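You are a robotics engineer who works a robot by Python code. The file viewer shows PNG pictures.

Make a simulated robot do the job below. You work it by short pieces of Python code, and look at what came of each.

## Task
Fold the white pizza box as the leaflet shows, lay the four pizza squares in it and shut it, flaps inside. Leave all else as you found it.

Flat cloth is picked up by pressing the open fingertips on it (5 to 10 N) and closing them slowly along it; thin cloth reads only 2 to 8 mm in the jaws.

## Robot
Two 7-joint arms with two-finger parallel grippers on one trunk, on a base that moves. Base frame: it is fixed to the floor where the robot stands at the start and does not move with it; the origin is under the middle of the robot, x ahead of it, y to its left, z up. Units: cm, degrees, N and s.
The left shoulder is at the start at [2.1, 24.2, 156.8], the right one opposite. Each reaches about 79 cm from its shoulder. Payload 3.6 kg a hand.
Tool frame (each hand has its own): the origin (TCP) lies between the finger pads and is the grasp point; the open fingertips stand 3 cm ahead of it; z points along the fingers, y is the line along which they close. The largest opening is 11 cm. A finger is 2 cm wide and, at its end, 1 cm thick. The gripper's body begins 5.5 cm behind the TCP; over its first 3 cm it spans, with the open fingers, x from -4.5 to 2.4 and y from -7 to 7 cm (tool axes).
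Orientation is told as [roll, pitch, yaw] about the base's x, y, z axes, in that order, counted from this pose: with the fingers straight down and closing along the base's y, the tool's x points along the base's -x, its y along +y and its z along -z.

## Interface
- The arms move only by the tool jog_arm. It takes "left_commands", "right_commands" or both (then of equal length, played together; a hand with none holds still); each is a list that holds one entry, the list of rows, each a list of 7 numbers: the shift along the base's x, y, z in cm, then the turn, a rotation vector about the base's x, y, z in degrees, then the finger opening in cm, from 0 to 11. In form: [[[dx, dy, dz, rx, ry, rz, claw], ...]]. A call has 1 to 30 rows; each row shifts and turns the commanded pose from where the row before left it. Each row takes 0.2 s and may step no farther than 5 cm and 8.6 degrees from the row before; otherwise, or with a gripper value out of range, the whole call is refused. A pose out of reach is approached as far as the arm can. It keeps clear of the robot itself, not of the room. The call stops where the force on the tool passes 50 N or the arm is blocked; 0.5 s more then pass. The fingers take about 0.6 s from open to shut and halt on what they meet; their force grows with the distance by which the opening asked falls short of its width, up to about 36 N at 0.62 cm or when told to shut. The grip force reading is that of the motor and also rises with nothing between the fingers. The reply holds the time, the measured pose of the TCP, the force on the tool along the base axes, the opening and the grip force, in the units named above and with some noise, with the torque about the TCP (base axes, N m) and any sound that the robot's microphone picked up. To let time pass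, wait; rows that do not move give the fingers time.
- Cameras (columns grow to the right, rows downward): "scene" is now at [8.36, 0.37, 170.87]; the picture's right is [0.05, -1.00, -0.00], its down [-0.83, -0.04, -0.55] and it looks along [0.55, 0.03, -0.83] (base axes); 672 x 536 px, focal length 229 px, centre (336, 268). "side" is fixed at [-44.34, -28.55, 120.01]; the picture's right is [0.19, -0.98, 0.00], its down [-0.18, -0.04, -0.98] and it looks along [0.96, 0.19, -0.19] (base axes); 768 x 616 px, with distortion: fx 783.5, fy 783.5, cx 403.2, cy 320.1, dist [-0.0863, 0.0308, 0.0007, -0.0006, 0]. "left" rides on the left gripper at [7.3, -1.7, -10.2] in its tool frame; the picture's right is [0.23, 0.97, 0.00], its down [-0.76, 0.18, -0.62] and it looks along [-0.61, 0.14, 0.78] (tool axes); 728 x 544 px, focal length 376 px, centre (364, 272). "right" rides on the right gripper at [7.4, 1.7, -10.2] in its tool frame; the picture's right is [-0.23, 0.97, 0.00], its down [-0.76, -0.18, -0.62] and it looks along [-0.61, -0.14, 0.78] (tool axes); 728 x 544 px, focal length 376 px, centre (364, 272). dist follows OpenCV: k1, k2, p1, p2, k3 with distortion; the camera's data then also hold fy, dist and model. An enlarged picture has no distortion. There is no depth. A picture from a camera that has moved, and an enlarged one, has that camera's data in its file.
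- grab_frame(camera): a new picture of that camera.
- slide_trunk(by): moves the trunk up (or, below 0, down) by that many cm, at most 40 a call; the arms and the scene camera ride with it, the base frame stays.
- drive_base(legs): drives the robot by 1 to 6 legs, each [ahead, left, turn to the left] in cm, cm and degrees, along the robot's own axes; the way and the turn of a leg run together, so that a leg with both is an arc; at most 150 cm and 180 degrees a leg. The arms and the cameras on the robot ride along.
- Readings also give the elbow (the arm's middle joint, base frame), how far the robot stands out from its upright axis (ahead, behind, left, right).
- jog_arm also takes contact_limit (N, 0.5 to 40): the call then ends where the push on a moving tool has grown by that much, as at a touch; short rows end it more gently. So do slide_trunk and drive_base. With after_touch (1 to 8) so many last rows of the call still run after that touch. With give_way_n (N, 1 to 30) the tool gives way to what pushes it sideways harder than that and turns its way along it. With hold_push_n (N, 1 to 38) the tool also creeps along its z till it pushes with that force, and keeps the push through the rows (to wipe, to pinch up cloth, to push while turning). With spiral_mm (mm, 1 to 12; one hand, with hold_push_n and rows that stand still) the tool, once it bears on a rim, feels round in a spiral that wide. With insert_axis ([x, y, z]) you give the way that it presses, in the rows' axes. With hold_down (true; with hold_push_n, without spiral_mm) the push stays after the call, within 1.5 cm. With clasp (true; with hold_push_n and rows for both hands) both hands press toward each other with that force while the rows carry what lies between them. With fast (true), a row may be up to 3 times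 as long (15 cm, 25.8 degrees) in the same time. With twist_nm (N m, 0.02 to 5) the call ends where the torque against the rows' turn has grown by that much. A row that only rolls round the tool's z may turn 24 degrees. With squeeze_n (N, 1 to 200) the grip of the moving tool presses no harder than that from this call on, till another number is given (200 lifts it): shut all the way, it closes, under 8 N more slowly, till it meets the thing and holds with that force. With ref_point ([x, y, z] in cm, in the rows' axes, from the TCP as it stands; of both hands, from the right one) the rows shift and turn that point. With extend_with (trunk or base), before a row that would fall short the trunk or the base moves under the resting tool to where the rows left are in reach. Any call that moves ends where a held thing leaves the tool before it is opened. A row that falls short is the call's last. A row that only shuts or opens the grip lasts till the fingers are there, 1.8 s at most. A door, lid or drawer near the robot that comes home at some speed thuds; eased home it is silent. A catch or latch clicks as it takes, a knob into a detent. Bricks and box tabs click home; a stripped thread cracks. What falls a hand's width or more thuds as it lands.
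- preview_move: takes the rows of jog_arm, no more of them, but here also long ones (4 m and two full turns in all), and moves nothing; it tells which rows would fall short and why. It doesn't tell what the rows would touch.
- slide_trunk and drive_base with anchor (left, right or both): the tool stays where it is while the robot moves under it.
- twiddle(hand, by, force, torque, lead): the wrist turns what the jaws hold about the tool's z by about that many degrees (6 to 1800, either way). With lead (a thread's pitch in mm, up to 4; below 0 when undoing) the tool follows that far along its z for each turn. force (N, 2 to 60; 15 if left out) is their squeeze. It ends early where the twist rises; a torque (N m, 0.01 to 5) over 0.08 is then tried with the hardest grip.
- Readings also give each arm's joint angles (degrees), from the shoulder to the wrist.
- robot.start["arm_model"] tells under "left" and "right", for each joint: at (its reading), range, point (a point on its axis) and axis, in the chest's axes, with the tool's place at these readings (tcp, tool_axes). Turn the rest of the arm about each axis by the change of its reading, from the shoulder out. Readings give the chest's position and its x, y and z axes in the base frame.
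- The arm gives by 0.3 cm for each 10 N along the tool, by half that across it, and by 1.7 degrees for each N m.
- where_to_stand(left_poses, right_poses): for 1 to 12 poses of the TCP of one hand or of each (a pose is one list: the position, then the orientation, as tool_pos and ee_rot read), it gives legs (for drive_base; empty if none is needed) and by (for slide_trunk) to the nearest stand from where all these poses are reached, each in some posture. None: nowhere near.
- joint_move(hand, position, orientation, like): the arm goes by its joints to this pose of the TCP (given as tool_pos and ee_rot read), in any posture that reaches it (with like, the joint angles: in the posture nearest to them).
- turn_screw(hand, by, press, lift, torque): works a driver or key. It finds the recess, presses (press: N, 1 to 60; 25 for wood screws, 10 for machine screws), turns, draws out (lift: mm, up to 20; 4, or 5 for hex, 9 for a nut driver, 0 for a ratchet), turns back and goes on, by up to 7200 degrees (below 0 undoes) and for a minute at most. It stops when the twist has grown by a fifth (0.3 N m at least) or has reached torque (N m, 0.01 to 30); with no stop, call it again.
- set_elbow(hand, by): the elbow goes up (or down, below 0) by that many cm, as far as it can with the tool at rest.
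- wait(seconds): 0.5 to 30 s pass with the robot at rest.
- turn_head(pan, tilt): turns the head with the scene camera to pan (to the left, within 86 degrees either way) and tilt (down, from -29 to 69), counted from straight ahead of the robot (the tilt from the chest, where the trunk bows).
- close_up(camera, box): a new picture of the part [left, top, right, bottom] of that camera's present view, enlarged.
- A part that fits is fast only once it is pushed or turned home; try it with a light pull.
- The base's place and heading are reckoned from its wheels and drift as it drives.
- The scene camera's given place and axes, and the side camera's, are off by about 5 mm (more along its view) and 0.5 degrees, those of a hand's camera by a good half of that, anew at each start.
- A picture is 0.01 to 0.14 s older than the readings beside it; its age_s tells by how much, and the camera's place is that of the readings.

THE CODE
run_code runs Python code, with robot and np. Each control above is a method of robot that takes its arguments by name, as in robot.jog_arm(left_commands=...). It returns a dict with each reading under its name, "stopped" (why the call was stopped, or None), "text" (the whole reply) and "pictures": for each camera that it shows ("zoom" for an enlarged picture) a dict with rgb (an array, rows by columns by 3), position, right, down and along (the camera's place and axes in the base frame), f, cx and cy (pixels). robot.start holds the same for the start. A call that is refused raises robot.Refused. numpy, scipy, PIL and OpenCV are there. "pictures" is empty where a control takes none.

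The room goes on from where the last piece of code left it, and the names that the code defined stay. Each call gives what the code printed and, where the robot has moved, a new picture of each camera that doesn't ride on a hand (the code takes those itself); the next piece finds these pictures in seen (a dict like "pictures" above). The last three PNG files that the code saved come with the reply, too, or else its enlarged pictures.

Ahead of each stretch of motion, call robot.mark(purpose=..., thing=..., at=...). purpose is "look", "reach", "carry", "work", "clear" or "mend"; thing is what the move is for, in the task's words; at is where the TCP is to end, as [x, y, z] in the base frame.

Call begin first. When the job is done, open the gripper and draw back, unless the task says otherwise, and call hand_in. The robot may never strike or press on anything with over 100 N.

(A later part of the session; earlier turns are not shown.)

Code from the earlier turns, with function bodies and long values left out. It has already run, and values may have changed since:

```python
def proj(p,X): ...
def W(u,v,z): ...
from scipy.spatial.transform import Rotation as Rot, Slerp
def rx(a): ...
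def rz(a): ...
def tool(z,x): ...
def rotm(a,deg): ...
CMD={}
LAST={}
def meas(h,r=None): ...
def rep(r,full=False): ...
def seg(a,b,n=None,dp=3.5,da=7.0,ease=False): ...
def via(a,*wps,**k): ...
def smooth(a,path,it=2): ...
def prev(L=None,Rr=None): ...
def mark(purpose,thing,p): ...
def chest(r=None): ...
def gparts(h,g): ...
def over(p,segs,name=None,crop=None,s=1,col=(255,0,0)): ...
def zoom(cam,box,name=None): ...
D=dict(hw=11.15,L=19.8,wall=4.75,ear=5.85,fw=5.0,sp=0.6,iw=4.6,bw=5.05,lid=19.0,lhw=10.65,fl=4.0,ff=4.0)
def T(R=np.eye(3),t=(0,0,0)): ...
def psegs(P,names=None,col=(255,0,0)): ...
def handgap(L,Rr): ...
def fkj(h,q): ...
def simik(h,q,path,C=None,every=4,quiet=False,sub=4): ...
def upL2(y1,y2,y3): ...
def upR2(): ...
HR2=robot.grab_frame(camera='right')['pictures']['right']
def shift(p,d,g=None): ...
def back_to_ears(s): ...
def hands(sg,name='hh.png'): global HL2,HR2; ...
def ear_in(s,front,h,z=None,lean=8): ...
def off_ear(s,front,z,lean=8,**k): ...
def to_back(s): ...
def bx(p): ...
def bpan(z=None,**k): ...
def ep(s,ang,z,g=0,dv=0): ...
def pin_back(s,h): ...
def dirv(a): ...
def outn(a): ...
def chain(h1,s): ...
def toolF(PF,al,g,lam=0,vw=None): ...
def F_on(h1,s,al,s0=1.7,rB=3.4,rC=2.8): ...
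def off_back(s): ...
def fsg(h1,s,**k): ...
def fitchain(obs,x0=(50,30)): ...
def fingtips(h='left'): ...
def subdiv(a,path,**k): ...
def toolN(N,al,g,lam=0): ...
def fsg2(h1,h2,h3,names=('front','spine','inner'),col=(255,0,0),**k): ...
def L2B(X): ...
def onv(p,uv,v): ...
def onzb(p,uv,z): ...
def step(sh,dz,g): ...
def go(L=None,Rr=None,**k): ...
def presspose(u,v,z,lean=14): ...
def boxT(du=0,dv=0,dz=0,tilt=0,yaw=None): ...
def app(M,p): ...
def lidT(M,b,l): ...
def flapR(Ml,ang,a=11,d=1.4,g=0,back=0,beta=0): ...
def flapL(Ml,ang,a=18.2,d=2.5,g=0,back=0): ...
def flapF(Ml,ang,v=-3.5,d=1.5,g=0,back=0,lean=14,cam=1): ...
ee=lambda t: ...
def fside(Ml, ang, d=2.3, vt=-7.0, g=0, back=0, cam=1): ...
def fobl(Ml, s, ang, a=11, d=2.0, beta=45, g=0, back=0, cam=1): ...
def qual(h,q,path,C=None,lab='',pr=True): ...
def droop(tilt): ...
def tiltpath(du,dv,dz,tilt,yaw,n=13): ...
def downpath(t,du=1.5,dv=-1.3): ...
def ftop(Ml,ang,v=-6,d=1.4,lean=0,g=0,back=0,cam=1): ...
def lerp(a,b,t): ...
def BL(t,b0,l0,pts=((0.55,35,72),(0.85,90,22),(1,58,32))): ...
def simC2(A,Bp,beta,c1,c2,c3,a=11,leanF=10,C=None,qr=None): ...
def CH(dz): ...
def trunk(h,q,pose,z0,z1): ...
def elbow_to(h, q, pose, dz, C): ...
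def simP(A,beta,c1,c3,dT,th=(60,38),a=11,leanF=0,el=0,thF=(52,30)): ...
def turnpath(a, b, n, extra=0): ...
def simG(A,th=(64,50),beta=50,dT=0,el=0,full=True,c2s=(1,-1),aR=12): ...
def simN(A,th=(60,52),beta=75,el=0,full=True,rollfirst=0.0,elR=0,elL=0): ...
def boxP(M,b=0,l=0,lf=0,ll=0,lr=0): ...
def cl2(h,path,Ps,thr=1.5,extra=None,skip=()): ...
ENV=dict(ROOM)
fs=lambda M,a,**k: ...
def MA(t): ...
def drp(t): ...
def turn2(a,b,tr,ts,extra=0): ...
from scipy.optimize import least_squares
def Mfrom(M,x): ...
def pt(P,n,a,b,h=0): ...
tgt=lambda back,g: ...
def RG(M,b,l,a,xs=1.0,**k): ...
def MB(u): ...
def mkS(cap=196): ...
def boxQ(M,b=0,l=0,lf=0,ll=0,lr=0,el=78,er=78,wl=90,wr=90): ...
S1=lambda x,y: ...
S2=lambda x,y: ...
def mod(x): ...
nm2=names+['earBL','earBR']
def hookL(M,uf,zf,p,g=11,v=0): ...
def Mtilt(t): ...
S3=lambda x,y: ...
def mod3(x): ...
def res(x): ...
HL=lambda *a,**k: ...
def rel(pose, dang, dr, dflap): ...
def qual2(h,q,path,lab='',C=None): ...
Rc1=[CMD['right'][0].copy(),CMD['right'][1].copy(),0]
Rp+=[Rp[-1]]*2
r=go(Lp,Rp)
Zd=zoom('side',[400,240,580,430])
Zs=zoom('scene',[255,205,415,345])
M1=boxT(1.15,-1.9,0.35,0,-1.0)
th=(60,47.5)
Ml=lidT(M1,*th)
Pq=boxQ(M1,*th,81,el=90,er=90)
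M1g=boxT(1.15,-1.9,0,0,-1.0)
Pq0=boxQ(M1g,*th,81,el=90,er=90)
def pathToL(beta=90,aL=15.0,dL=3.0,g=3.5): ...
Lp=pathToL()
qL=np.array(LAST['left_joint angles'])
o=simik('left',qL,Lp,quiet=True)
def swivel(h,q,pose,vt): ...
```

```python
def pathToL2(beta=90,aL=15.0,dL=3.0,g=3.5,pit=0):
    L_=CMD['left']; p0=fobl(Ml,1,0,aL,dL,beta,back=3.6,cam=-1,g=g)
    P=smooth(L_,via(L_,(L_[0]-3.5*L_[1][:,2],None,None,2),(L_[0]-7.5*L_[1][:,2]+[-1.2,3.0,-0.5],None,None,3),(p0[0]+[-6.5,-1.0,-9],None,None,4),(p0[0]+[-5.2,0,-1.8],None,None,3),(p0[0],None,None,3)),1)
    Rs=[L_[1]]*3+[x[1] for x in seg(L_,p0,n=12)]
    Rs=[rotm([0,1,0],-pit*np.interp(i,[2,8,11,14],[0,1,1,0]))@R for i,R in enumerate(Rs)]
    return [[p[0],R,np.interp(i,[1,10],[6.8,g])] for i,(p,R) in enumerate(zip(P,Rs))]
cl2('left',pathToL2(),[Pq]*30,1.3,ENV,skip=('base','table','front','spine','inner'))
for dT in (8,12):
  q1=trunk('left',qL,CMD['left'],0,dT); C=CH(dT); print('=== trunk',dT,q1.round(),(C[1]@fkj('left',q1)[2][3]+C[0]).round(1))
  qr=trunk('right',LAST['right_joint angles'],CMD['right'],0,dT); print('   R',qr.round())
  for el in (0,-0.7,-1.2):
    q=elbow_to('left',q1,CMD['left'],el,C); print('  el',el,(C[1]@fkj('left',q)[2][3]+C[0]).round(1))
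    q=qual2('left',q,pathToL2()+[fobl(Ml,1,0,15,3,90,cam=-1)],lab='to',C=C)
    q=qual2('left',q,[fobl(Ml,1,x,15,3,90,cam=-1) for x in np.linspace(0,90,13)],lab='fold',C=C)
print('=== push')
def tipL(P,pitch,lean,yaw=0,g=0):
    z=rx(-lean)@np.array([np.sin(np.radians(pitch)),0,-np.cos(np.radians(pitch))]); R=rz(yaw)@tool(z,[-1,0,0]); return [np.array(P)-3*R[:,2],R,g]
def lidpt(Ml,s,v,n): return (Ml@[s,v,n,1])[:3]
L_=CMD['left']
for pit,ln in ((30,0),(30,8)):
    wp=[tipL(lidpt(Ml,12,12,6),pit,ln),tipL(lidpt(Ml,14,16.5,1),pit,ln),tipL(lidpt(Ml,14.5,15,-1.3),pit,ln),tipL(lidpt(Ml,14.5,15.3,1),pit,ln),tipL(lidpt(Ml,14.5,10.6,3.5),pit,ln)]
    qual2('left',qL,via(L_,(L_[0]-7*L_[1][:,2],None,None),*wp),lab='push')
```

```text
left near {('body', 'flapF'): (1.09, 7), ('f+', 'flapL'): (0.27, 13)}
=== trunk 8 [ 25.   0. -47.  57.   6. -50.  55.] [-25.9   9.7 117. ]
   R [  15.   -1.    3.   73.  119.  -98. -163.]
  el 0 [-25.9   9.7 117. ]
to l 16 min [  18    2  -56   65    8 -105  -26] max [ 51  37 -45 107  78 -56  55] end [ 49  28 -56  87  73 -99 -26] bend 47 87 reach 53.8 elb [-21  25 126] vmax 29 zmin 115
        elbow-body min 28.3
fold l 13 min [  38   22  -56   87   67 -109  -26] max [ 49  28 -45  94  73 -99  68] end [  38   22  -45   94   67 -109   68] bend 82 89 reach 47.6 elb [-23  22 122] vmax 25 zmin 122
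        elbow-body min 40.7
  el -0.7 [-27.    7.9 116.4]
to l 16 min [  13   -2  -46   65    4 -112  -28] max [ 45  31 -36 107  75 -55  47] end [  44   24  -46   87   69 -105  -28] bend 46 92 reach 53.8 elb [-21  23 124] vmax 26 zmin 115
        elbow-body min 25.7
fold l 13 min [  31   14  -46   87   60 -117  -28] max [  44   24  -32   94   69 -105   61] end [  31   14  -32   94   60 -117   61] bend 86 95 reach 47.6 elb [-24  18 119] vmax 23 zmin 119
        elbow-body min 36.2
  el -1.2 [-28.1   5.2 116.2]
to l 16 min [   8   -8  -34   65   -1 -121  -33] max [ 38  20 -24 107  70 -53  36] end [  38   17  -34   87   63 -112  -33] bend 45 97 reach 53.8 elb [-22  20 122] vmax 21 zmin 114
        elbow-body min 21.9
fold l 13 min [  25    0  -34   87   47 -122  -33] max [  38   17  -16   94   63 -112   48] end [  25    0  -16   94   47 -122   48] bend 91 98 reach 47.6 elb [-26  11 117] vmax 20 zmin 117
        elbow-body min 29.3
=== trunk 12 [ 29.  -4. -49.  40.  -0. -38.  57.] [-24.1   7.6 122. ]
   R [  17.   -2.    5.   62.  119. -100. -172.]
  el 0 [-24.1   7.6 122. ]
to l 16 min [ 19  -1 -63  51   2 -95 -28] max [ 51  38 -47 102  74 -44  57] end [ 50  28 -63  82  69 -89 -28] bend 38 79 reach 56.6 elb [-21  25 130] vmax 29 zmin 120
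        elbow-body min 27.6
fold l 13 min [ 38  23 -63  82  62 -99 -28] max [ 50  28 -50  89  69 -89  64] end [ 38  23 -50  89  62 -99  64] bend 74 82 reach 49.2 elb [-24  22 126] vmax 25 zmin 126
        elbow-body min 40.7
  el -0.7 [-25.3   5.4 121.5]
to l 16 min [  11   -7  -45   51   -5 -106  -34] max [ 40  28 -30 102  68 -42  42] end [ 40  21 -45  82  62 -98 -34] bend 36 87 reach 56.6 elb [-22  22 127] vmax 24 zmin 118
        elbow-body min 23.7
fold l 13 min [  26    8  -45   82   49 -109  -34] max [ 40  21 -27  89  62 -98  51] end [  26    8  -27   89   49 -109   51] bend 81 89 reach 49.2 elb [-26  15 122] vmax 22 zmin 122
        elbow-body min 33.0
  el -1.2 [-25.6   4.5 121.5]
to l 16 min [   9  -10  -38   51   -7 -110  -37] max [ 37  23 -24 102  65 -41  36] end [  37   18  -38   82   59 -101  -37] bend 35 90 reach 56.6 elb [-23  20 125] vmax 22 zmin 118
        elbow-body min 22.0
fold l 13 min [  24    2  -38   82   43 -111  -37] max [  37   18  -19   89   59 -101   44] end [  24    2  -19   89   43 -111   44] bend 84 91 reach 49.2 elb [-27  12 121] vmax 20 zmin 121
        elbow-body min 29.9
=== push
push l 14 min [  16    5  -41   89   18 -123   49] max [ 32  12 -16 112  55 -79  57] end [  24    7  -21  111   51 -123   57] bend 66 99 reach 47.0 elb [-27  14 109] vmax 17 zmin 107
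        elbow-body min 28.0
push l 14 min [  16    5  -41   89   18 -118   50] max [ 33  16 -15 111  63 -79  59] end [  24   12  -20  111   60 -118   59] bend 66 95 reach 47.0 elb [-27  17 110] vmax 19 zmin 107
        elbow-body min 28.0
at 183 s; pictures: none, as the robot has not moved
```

```python
def tipL(P,pitch,lean,yaw=0,g=0,s=1):
    z=rx(-s*lean)@np.array([np.sin(np.radians(pitch)),0,-np.cos(np.radians(pitch))]); R=tool(z,[-1,0,0])@rz(-s*yaw); return [np.array(P)-3*R[:,2],R,g]
L_=CMD['left']; pL=tipL(lidpt(Ml,14.0,16.6,3.0),28,7,25); print(pL[0],pL[1][:,0],pL[1][:,2])
P=smooth(L_,via(L_,(L_[0]-3.5*L_[1][:,2],None,None,2),(L_[0]-8*L_[1][:,2]+[-1.0,3.5,0],None,None,3),(pL[0]+[-2.2,-3.0,-4.5],None,None,4),(pL[0],None,None,3)),1)
Rs=[L_[1]]*3+[x[1] for x in seg(L_,pL,n=9)]
Lp=[[p[0],R,np.interp(i,[0,7],[6.4,0])] for i,(p,R) in enumerate(zip(P,Rs))]
cl2('left',Lp,[Pq]*30,1.5,ENV,skip=('base','table','front','spine','inner')); cl2('left',Lp,[Pq0]*30,1.3,ENV,skip=('base','table')); handgap(Lp,[CMD['right']]*12)
q=qual2('left',qL,Lp)
qual2('left',q,via(pL,tipL(lidpt(Ml,14.5,16.6,-1.6),28,7,25),tipL(lidpt(Ml,14.5,15,-1.6),28,7,25),tipL(lidpt(Ml,14.5,14,2),28,7,25),tipL(lidpt(Ml,14.5,10.8,2.6),28,7,25)),lab='push')
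prev(Lp,None)
```

```text
[  6.98  13.75 107.9 ] [-0.8  -0.47 -0.37] [ 0.47 -0.11 -0.88]
left near {('body', 'flapF'): (0.15, 8)}
left near {('cam', 'spine'): (1.24, 0), ('cam', 'inner'): (1.18, 0), ('body', 'flapF'): (0.18, 7)}
hand gap (3.52, 0, 'wrist', 'f+')
 l 12 min [  13    4  -42   84   17 -122   54] max [ 25  11  -7 109  61 -75  73] end [  25    9   -7  106   61 -122   73] bend 63 98 reach 48.7 elb [-27  16 110] vmax 16 zmin 107
        elbow-body min 28.7
push l 6 min [  25    3  -13   96   57 -125   71] max [  33    8   -8  107   61 -120   79] end [  25    3  -13  107   57 -125   79] bend 97 100 reach 44.4 elb [-26  13 109] vmax 16 zmin 109
        elbow-body min 30.8
preview: 12 every row is in reach
at 183 s; pictures: scene, side
```

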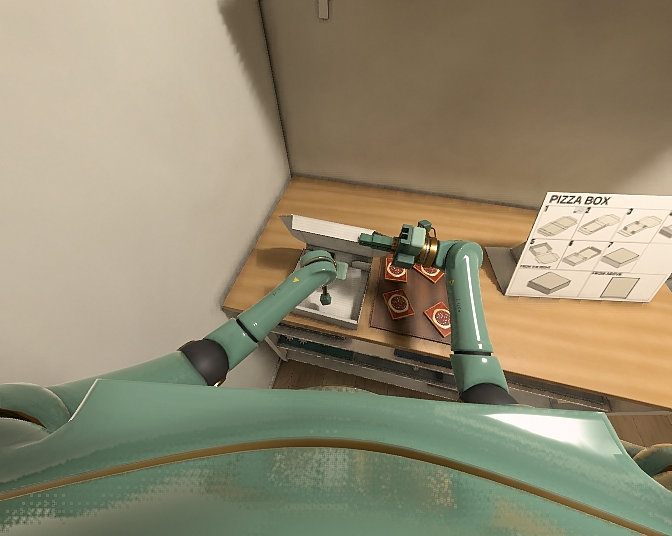

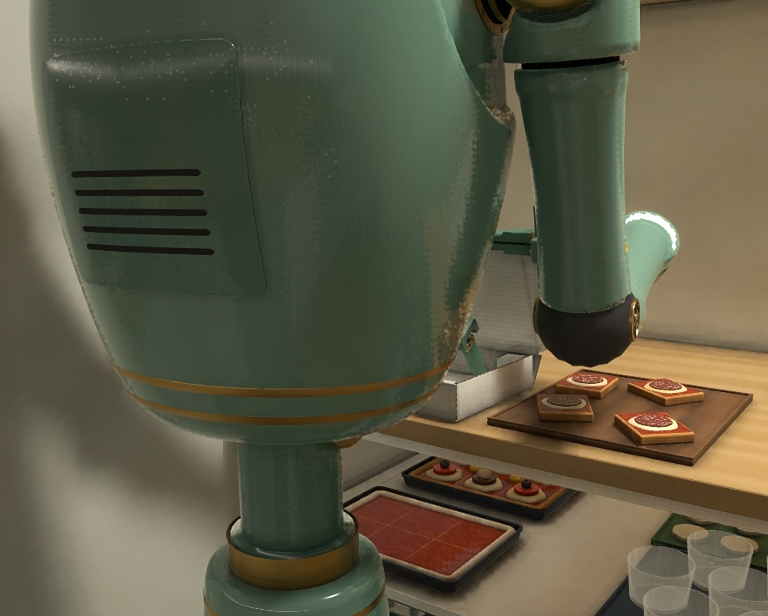

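```python
P=smooth(L_,via(L_,(L_[0]-3.5*L_[1][:,2],None,None,2),(L_[0]-8*L_[1][:,2]+[-2.0,4.0,-0.7],None,None,3),(pL[0]+[-4.6,-2.0,-5.0],None,None,4),(pL[0],None,None,3)),1)
Lp=[[p[0],R,np.interp(i,[0,7],[6.4,0])] for i,(p,R) in enumerate(zip(P,Rs))]
dense=subdiv(L_,Lp,n=3)
cl2('left',dense,[Pq]*60,2.0,ENV,skip=('base','table','front','spine','inner')); cl2('left',dense,[Pq0]*60,1.3,ENV,skip=('base','table'))
o=simik('left',qL,Lp,quiet=True); qual2('left',qL,Lp)
if max(e[1] for _,e in o)<18.5:
    mark('reach','pizza box lid: left flap',Lp[-1][0])
    r=go(Lp,None)
    hands(psegs(Pq,nm2))
    Zl=zoom('left',[100,0,628,395]); over(Zl,psegs(Pq,nm2),'b.png',s=1.4)
    Zs=zoom('scene',[255,195,415,345]); over(Zs,psegs(Pq,nm2),'a.png',s=1.5)
```

```text
left near {('f+', 'earBL'): (1.1, 0), ('f+', 'back'): (1.43, 0), ('f-', 'earBR'): (1.5, 0), ('f-', 'back'): (1.43, 0), ('body', 'flapF'): (1.71, 28)}
left near {('f+', 'earBL'): (1.1, 0), ('cam', 'spine'): (1.19, 3), ('cam', 'inner'): (1.18, 1)}
 l 12 min [  11    4  -42   84   17 -121   54] max [ 25  14  -9 113  62 -75  74] end [  25   11   -9  106   62 -121   74] bend 63 97 reach 48.7 elb [-27  17 110] vmax 17 zmin 107
        elbow-body min 28.7
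t 185.7 stopped: None
L p [  6.79  13.91 107.99] err [-0.19  0.16  0.09] 0.3 z [ 0.47 -0.11 -0.88] x [-0.8  -0.47 -0.37] F [-0.62  0.15  0.3 ] M [-0.   -0.02  0.  ] g 0.0 27.5
   q [  25.   11.   -9.  106.   63. -121.   74.] elbow [-26.9  17.3 109.8]
R p [  6.03 -13.25 110.17] err [-0.13  0.06  0.13] 0.6 z [ 0.01  1.   -0.  ] x [ 0.99 -0.01  0.17] F [ 0.19  0.31 -0.4 ] M [-0.07  0.05  0.01] g 0.17 35.8
   q [  14.    1.    0.   91.  117.  -95. -149.] elbow [-22.4 -37.4 106.8]
  | left joints allow a turn about the tool's z of: [260.0, -80.0]
  | stops so far: 1
at 186 s; pictures: scene, side, hh.png, b.png, a.png
```

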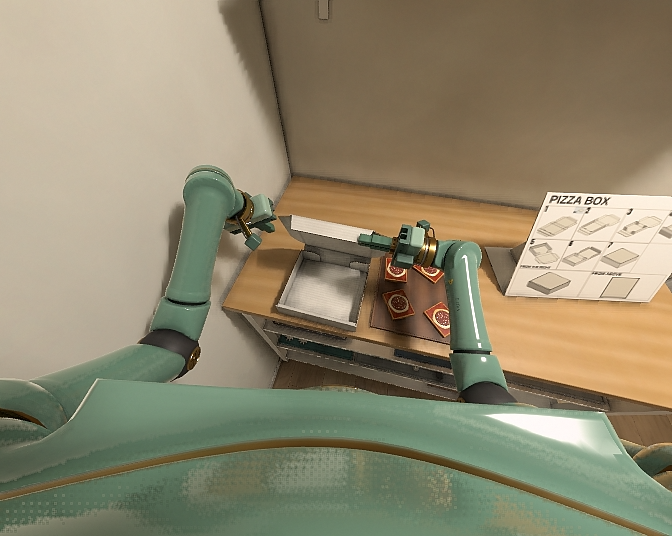

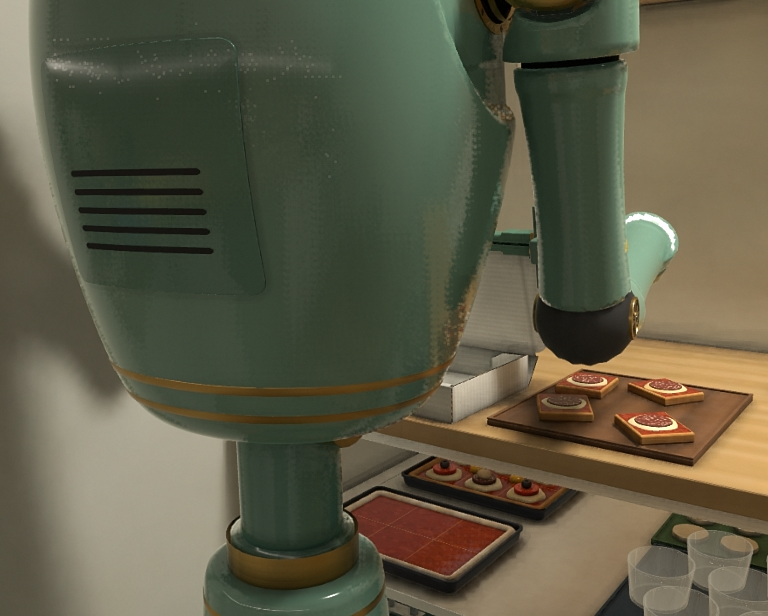

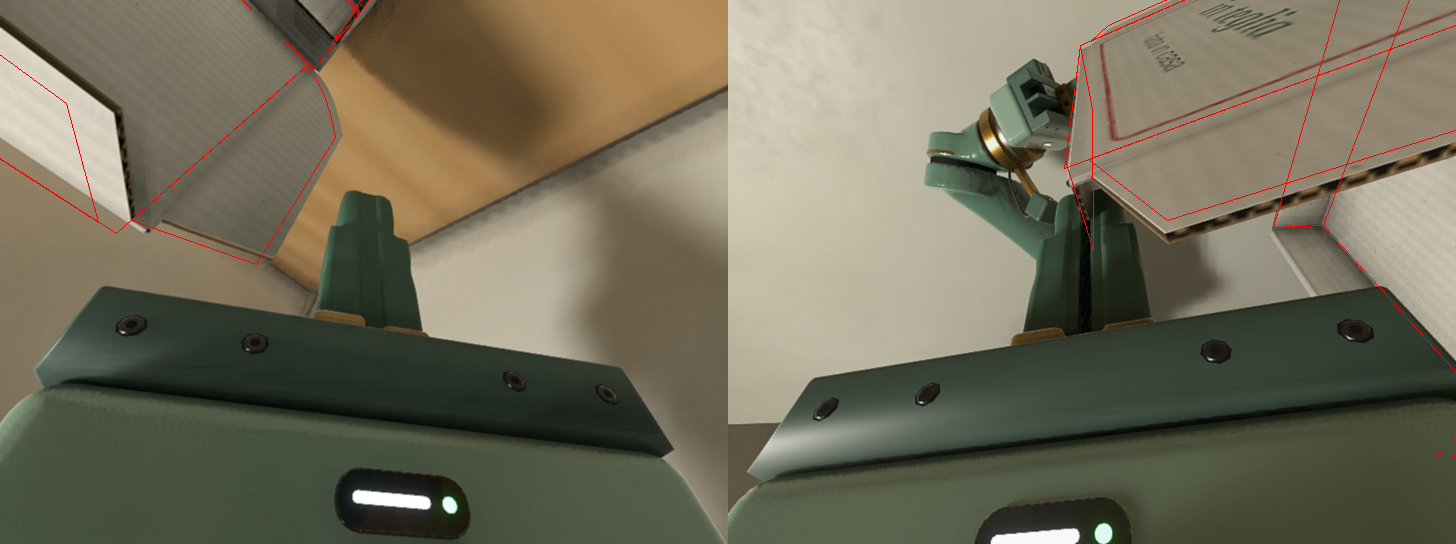

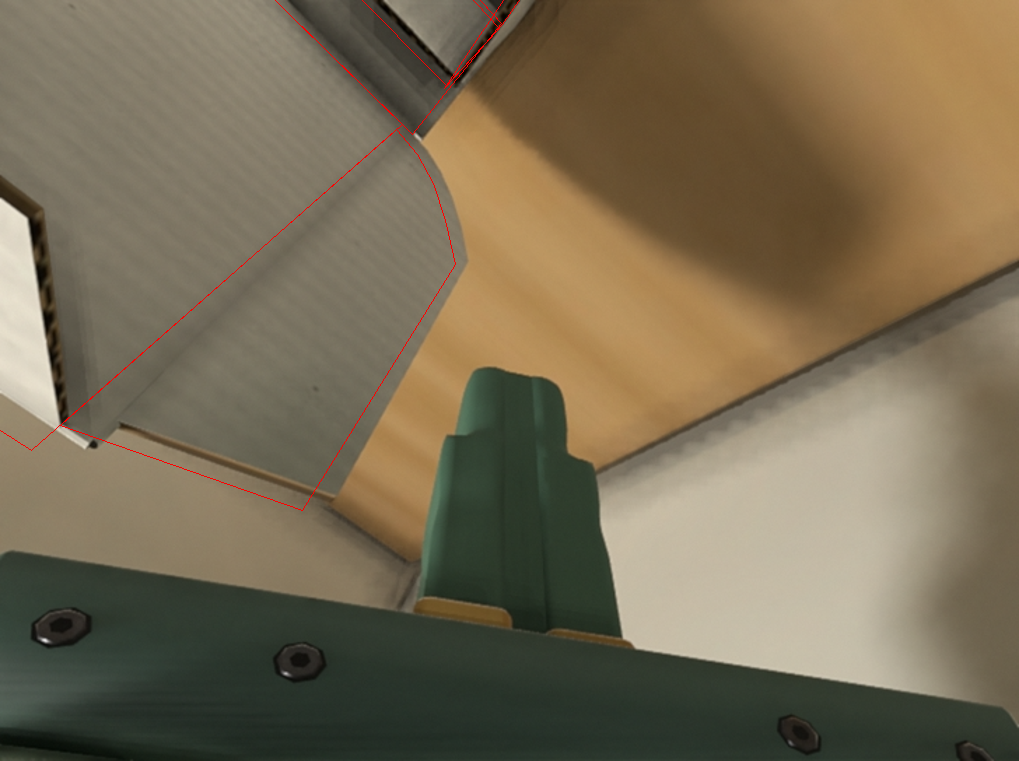

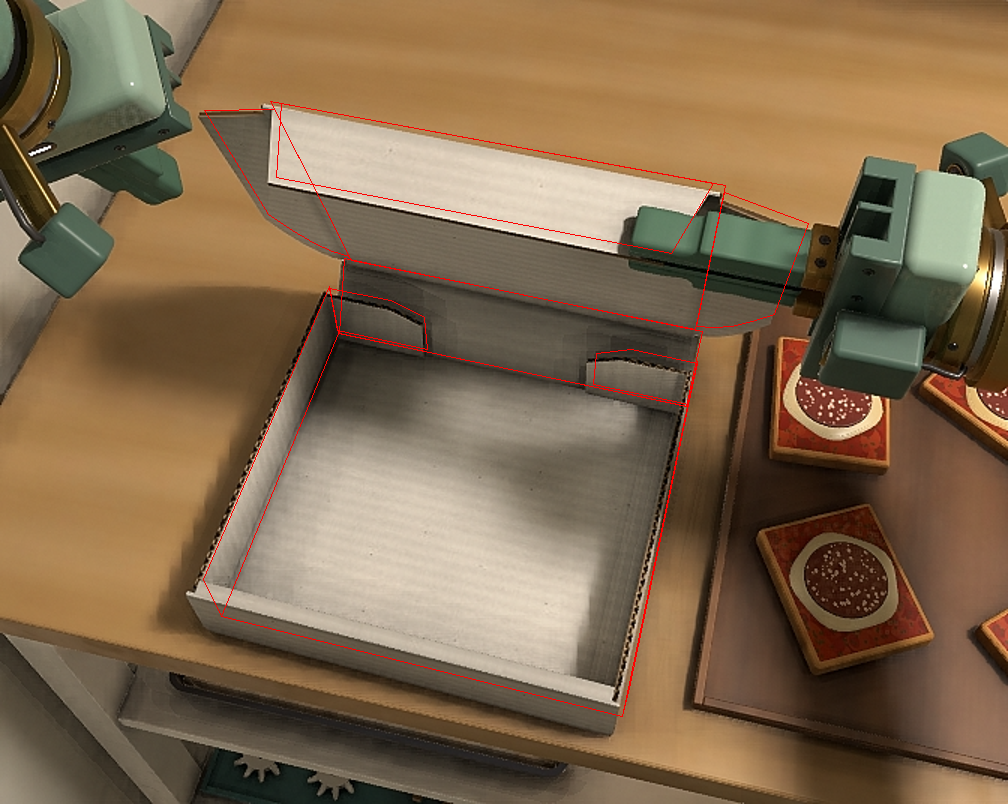

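```python
def lidP(Ml,lf=0,ll=0,lr=0):
    P=boxQ(np.eye(4),0,0,lf,ll,lr); Mi=Ml@np.linalg.inv(P['lid'][0]); return {n:(Mi@P[n][0],P[n][1]) for n in ('lid','flapL','flapR','flapF')}
def dT6(M,x): return M@T(Rot.from_rotvec(np.radians(x[3:6])).as_matrix(),x[:3])
ob=[(Zl,'flapL',16.8,4,np.array([335,497])/1.4,2),(Zl,'flapL',4.9,4,np.array([467,260])/1.4,3),(Zl,'lid',19,10.65,np.array([93,445])/1.4,4),(Zl,'flapF',4,9,np.array([38,214])/1.4,5),(Zl,'lid',0,11.1,np.array([421,137])/1.4,3)]
ob+=[(Zs,n,a,b,np.array(px)/1.5,2) for n,a,b,px in (('flapL',16.8,4,(200,115)),('lid',19,10.65,(263,106)),('lid',19,-10.65,(722,195)),('flapF',4,9,(268,185)),('lid',0,11.1,(343,260)),('lid',0,-11.1,(701,336)))]
ob+=[(HR2,'flapR',16.8,-4,np.array([440,238]),4),(HR2,'lid',19,-10.65,np.array([342,183]),4)]
def res(x):
    P=lidP(dT6(Ml,x),x[6],x[7],0); return np.concatenate([(proj(c_,W(*pt(P,n,a,b)))-px)/sg for c_,n,a,b,px,sg in ob]+[[x[7]/3]])
f4=least_squares(res,[0,0,0,0,0,0,81,0]); print(f4.x.round(2),f4.fun.round(1))
Ml2=dT6(Ml,f4.x); print(Ml2.round(3))
def fing_pts(pose): 
    G=gparts('left',pose[2]); return np.vstack([G['f+'],G['f-']])@pose[1].T+pose[0]
def pushL(Ml,phi,d=3.2,s_=14.5,gap=0.0,s=1,pitch=28,lean=7,yaw=25):
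    Tf=Ml@T(rx(s*phi),(0,s*D['lhw'],0)); R=tipL([0,0,0],pitch,lean,yaw,s=s)[1]
    A_=(Tf@[s_,s*d,-0.15,1])[:3]; corner=R@np.array([1,-s,0]) # front inner corner of the closed tips
    pose=[A_-corner-3*R[:,2],R,0]; nrm=-Tf[:3,2]
    X=(np.linalg.inv(Tf)@np.c_[fing_pts(pose),np.ones(len(fing_pts(pose)))].T).T
    dd=s*X[:,1]; m=(dd>0)&(dd<4)&(X[:,0]<18.3-1.5*dd/4)&(X[:,0]>0)
    pen=X[m,2].max()+0.15; return shift(pose,nrm*(pen+gap)),pen
print(tipL([0,0,0],28,7,25)[1].round(2))
for phi in (0,20,45,70,90,112):
    p,pen=pushL(Ml2,phi); X=np.linalg.inv(Ml2)@[*(p[0]+3*p[1][:,2]),1]; print(phi,X[:3].round(2),round(pen,2))
```

```text
[-0.29  0.03  0.15 -1.33 -0.55  1.42 82.99  2.02] [ 0.4  1.  -0.8 -0.2 -1.5  0.3 -0.4 -0.8 -1.2 -0.9  0.   0.8  0.1  0.4 -3.4  0.1 -0.4 -0.1  1.1  0.3  0.   0.5  0.  -0.4  1.1 -1.   0.7]
[[-0.31  0.05 -0.95 15.12]
 [ 0.03  1.    0.04 -3.26]
 [ 0.95 -0.02 -0.31 92.5 ]
 [ 0.    0.    0.    1.  ]]
[[-0.8  -0.37  0.47]
 [-0.47  0.88 -0.11]
 [-0.37 -0.31 -0.88]]
0 [14.47 15.21 -1.26] 0.74
20 [14.47 15.21  0.22] 0.39
45 [14.47 14.51  1.66] 0.18
70 [14.47 13.25  2.58] 0.0
90 [14.47 12.16  2.83] 0.0
112 [14.47 10.95  2.65] 0.0
at 186 s; pictures: none, as the robot has not moved
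```

```python
eL=np.array([-0.15,0.13,0.05])
way=[tipL(lidpt(Ml2,14.2,17.0,1.2),28,7,25),tipL(lidpt(Ml2,14.4,17.0,-0.9),28,7,25),tipL(lidpt(Ml2,14.5,16.3,-2.0),28,7,25),pushL(Ml2,0,gap=0.55)[0]]
phis=[4,13,23,34,45,56,67,78,89,99,107,113]
Lp=[shift(p,-eL) for p in way+[pushL(Ml2,x)[0] for x in phis]]; Lp+=[Lp[-1]]*5
cl2('left',subdiv(CMD['left'],Lp[:4],n=3),[lidP(Ml2,83,0,0)]*30,0.8,ENV)
cl2('left',Lp[4:16],[lidP(Ml2,83,x,0) for x in phis],1.2,ENV); handgap(Lp,[CMD['right']]*30)
qL=np.array(LAST['left_joint angles']); o=simik('left',qL,Lp,quiet=True); qual2('left',qL,Lp)
if max(e[1] for _,e in o)<18.8:
    mark('work','pizza box lid: fold the left flap',Lp[-1][0])
    r=go(Lp,None)
    Pq=lidP(Ml2,83,112,0); hands(psegs(Pq))
    Zs=zoom('scene',[255,195,415,345]); over(Zs,psegs(Pq),'a.png',s=1.5)
```

```text
left near {('f-', 'flapL'): (0.34, 11), ('f+', 'flapL'): (0.34, 11)}
left near {('f+', 'flapL'): (0.14, 0), ('f-', 'flapL'): (-0.15, 4), ('f-', 'flapF'): (-0.14, 11), ('f+', 'flapF'): (0.61, 11), ('f-', 'lid'): (1.01, 11)}
hand gap (13.24, 20, 'body', 'f-')
 l 21 min [  25    6  -15   94   57 -122   71] max [  35   11  -10  106   61 -117   79] end [  26    6  -15  106   57 -122   79] bend 95 98 reach 45.4 elb [-26  14 109] vmax 17 zmin 109
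        elbow-body min 32.1
t 190.0 stopped: None
L p [  7.2    8.93 107.89] err [-0.2   0.57  0.05] 0.7 z [ 0.47 -0.1  -0.88] x [-0.8  -0.47 -0.38] F [-2.87  6.93  0.  ] M [ 0.17 -0.    0.04] g 0.0 27.7
   q [  25.    6.  -15.  107.   57. -122.   79.] elbow [-26.1  14.4 109.4]
R p [  6.15 -13.66 110.32] err [-0.01 -0.35  0.28] 1.8 z [ 0.03  1.   -0.01] x [ 0.98 -0.03  0.17] F [ 1.39 -7.29 -0.3 ] M [-0.27  0.02 -0.55] g 0.18 36.2
   q [  13.    1.    1.   92.  116.  -94. -148.] elbow [-22.9 -37.7 107. ]
  | left joints allow a turn about the tool's z of: [270.0, -50.0]
  | stops so far: 1
at 190 s; pictures: scene, side, hh.png, a.png
```

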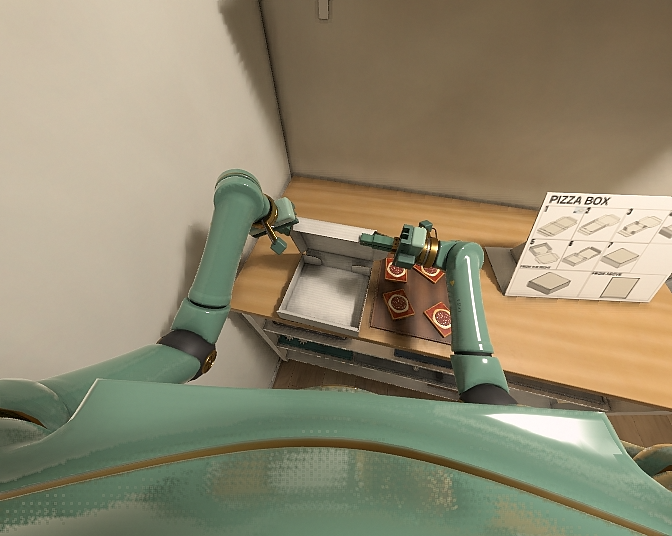

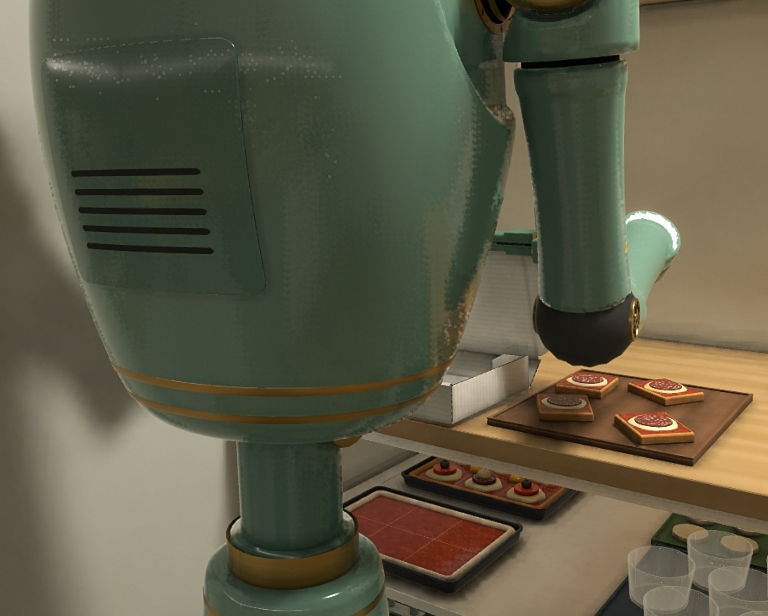

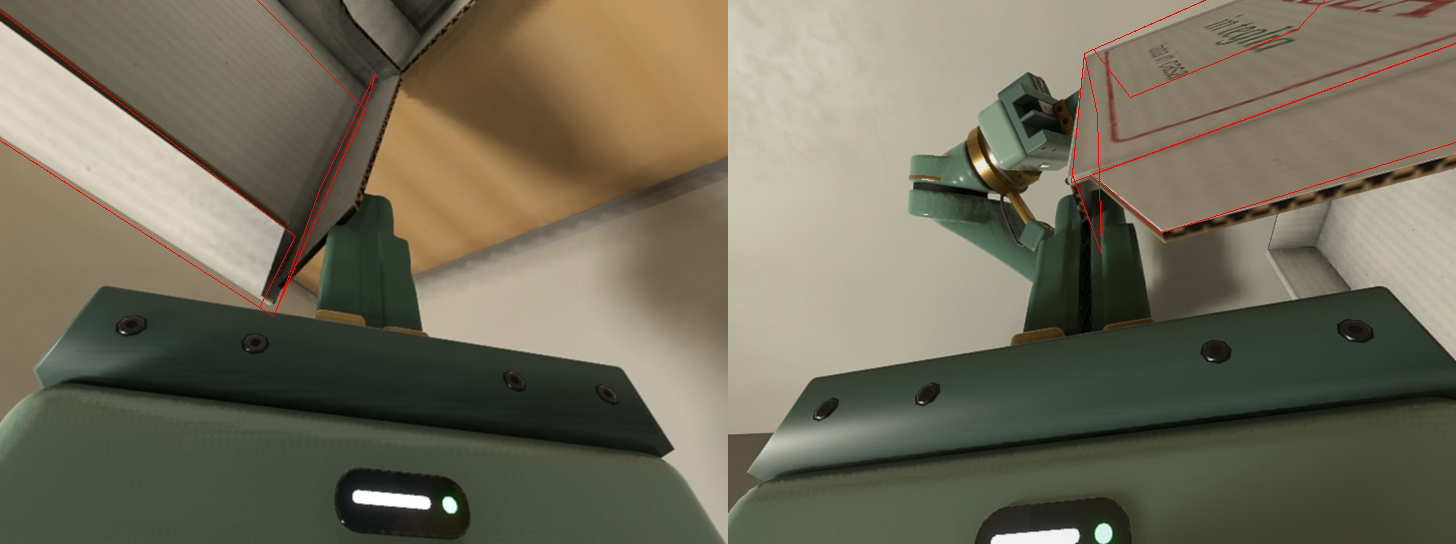

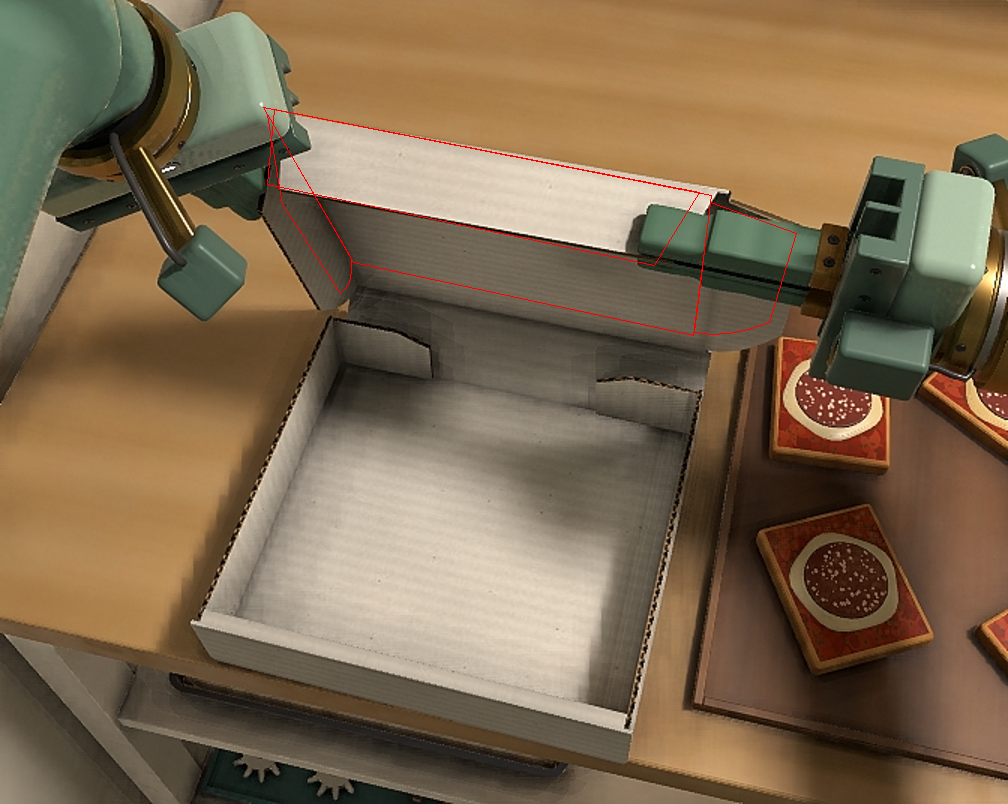

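```python
Zl=zoom('left',[200,30,500,330]); Zs=zoom('scene',[270,205,400,335]); Zd=zoom('side',[400,240,580,430])
over(Zl,[],'b.png',s=1.5); over(Zs,[],'a.png',s=1.6); over(Zd,[],'c.png',s=1.2); print(Zl['rgb'].shape,Zs['rgb'].shape)
```

```text
(544, 728, 3) (536, 672, 3)
at 190 s; pictures: b.png, a.png, c.png
```

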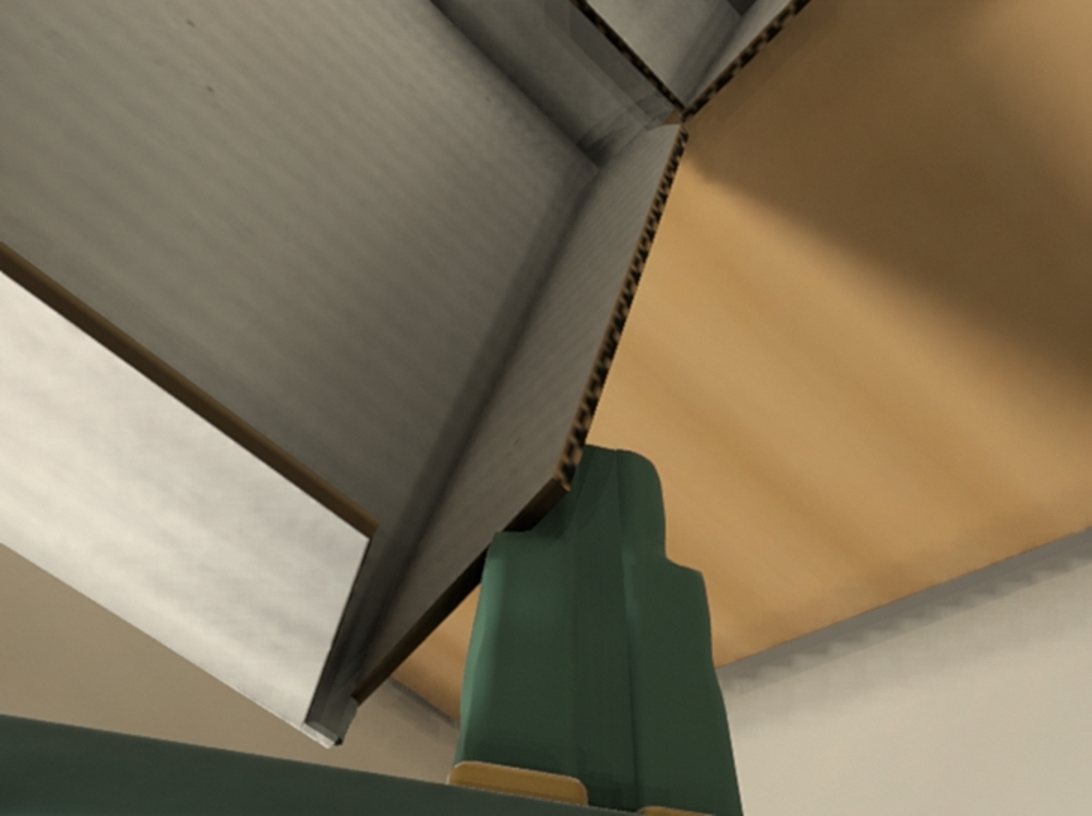

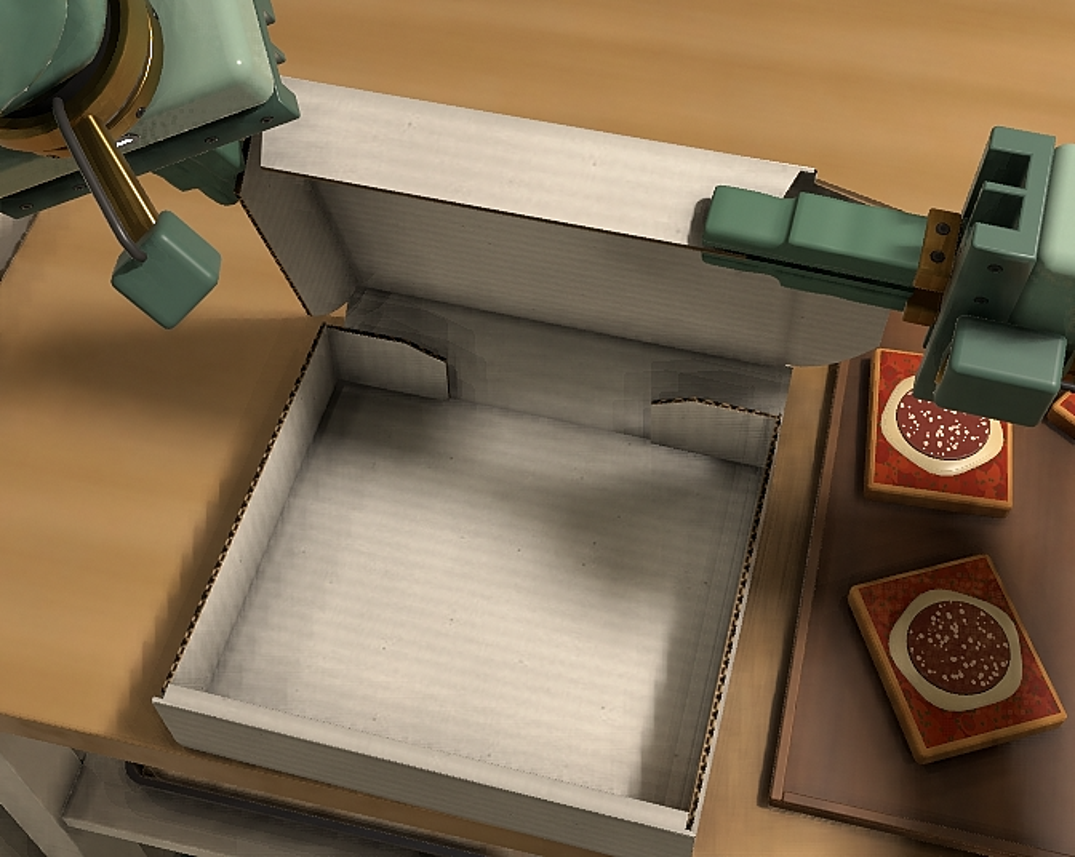

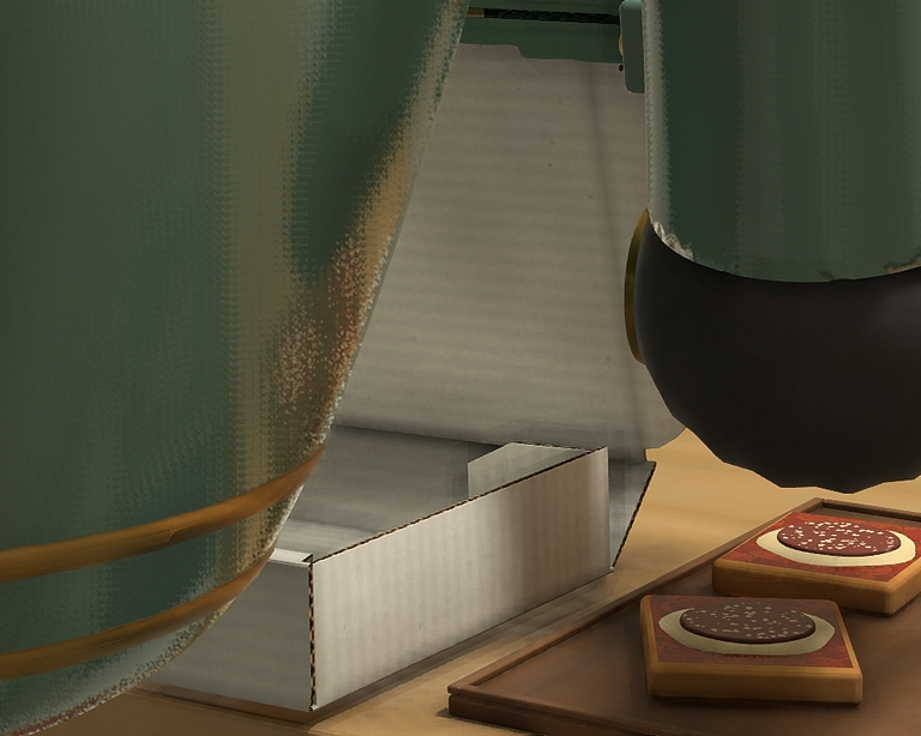

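```python
def fitbox(ob,x0,prior,lns=()):
    # x: du,dv,dz,tilt,yaw,roll,b,l,lf,ll,lr
    def modl(x): return boxQ(boxT(*x[:5])@T(rx(x[5])),*x[6:11],el=90,er=90)
    def res(x):
        P=modl(x); o=[(proj(c_,W(*pt(P,n,a,b)))-np.array(px)/sc)/sg for c_,sc,n,a,b,px,sg in ob]
        for c_,sc,n,a,b,px,sg in lns:
            A_,B_=proj(c_,W(*pt(P,n,*a))),proj(c_,W(*pt(P,n,*b))); d=(B_-A_)/np.linalg.norm(B_-A_); w=np.array(px)/sc-A_; o.append([(d[0]*w[1]-d[1]*w[0])/sg])
        return np.concatenate(o+[(x-np.array(x0))/np.array(prior)])
    f=least_squares(res,x0); print('fit',f.x.round(2)); print(' res',f.fun.round(1)); return f.x,modl(f.x)
ob=[(Zl,1.5,'flapL',16.8,4,(563,484),3),(Zl,1.5,'flapL',4.9,4,(684,126),4),(Zl,1.5,'lid',19,10.65,(338,741),5),(Zl,1.5,'flapL',18.3,0.15,(356,700),5),(Zl,1.5,'flapF',4,9,(373,533),5),(Zl,1.5,'wallL',19.8,4.75,(688,112),4)]
ob+=[(Zs,1.6,n,a,b,px,2) for n,a,b,px in (('flapL',16.8,4,(241,197)),('flapL',4.9,4,(309,314)),('flapF',4,9,(261,167)),('lid',19,-10.65,(816,173)),('lid',0,-11.1,(791,367)),('wallL',19.8,4.75,(326,325)),('wallR',19.8,-4.75,(781,417)),('front',-5,11.3,(154,701)),('front',-5,-11.3,(693,836)),('front',0,11.3,(178,743)))]
ob+=[(HR2,1,'flapR',16.8,-4,(437,237),4),(HR2,1,'lid',19,-10.65,(341,182),4)]
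xb,Pb=fitbox(ob,[-0.8,-2.5,0,0,-1,0,55,47,88,80,0],[3,3,0.3,2,5,2,20,20,20,30,2])
Ml3=Pb['lid'][0]; pm,Rm=meas('left'); Tf=Pb['flapL'][0]
print('tip in lid',(np.linalg.inv(Ml3)@[*(pm+3*Rm[:,2]),1]).round(2),'corner in flap',(np.linalg.inv(Tf)@[*(pm+Rm@[1,-1,3]),1]).round(2),(np.linalg.inv(Tf)@[*(pm+Rm@[1,-1.4,0]),1]).round(2))
over(Zl,psegs(Pb,nm2),'b.png',s=1.2); over(Zs,psegs(Pb,nm2),'a.png',s=1.3)
```

```text
fit [-0.89 -2.17 -0.16  2.3  -2.07 -1.94 39.03 63.82 83.34 87.27  0.41]
 res [ 0.9 -1.9  0.8 -1.7 -2.3 -0.3 -1.3 -0.8 -1.6 -1.4  1.2 -1.3 -2.2 -2.   0.1 -0.6 -0.6 -0.6 -3.1 -0.8  0.  -0.4 -2.  -1.  -0.4 -0.2 -0.6 -1.1 -1.5
 -0.2  1.2 -1.1 -0.9  0.1  0.1 -0.8 -0.   0.1 -0.5  1.1 -0.2 -1.  -0.8  0.8 -0.2  0.2  0.2]
tip in lid [14.76 11.88  2.45  1.  ] corner in flap [14.73  2.84  0.26  1.  ] [17.71  3.33  0.49  1.  ]
at 190 s; pictures: b.png, a.png
```

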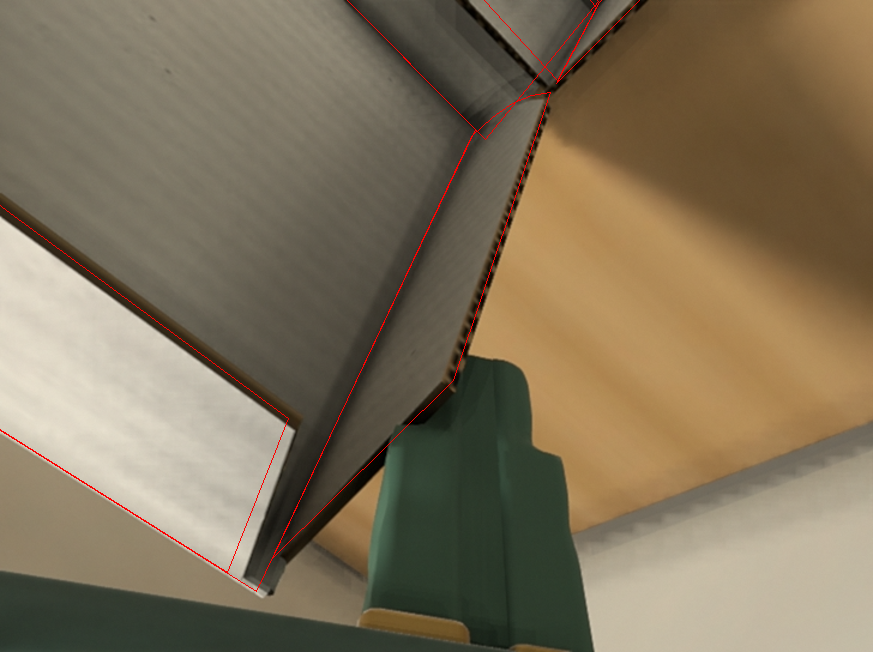

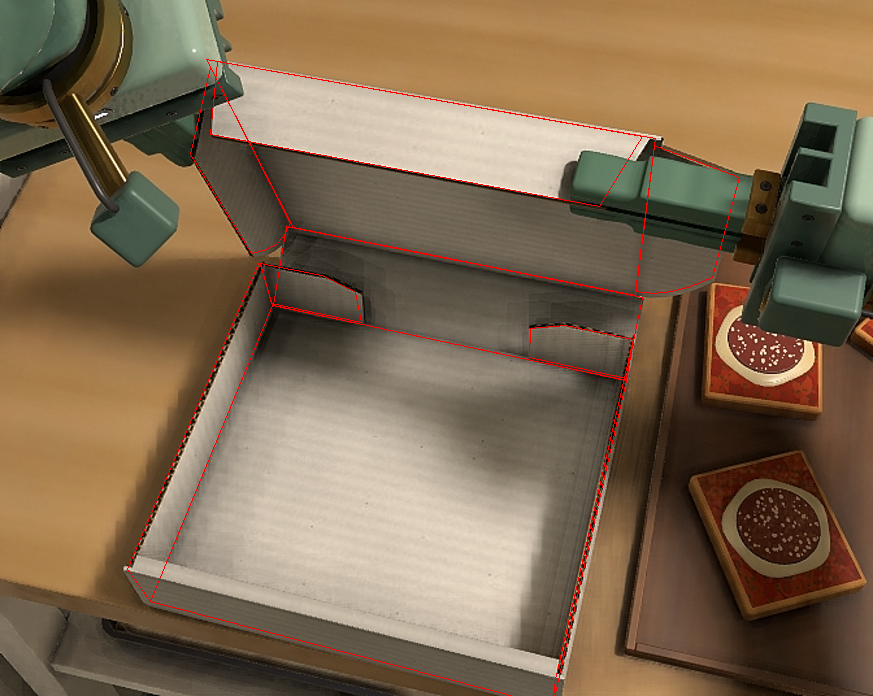

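```python
Lc=[CMD['left'][0].copy(),CMD['left'][1].copy(),0]; lv=Ml3[:3,1]; ln=Ml3[:3,2]
Lp=[shift(Lc,-lv*1.45*t-ln*0.2*t) for t in (0.25,0.5,0.75,1)]; Lp+=[Lp[-1]]*8
mark('work','pizza box lid: fold the left flap',Lp[-1][0])
r=go(Lp,None)
Zl=zoom('left',[150,30,500,330]); Zs=zoom('scene',[270,205,400,335])
Pq=lidP(Ml3,83,110,0); over(Zl,psegs(Pq),'b.png',s=1.3); over(Zs,psegs(Pb,['wallL','wallR','front'])+psegs(Pq),'a.png',s=1.5)
```

```text
t 192.5 stopped: None
L p [  7.38   7.58 108.01] err [-0.16  0.67  0.07] 0.8 z [ 0.47 -0.09 -0.88] x [-0.8  -0.47 -0.37] F [-0.93  8.93 -0.4 ] M [ 0.16 -0.    0.12] g 0.0 27.7
   q [  25.    5.  -16.  107.   56. -122.   80.] elbow [-25.9  13.4 109.6]
R p [  6.12 -13.73 110.34] err [-0.03 -0.42  0.3 ] 1.5 z [ 0.03  1.   -0.01] x [ 0.98 -0.03  0.17] F [ 1.18 -9.7  -0.4 ] M [-0.29  0.01 -0.5 ] g 0.17 35.8
   q [  13.    1.    1.   92.  116.  -95. -148.] elbow [-22.8 -37.5 107.1]
  | left joints allow a turn about the tool's z of: [280.0, -50.0]
  | stops so far: 1
at 193 s; pictures: scene, side, b.png, a.png
```

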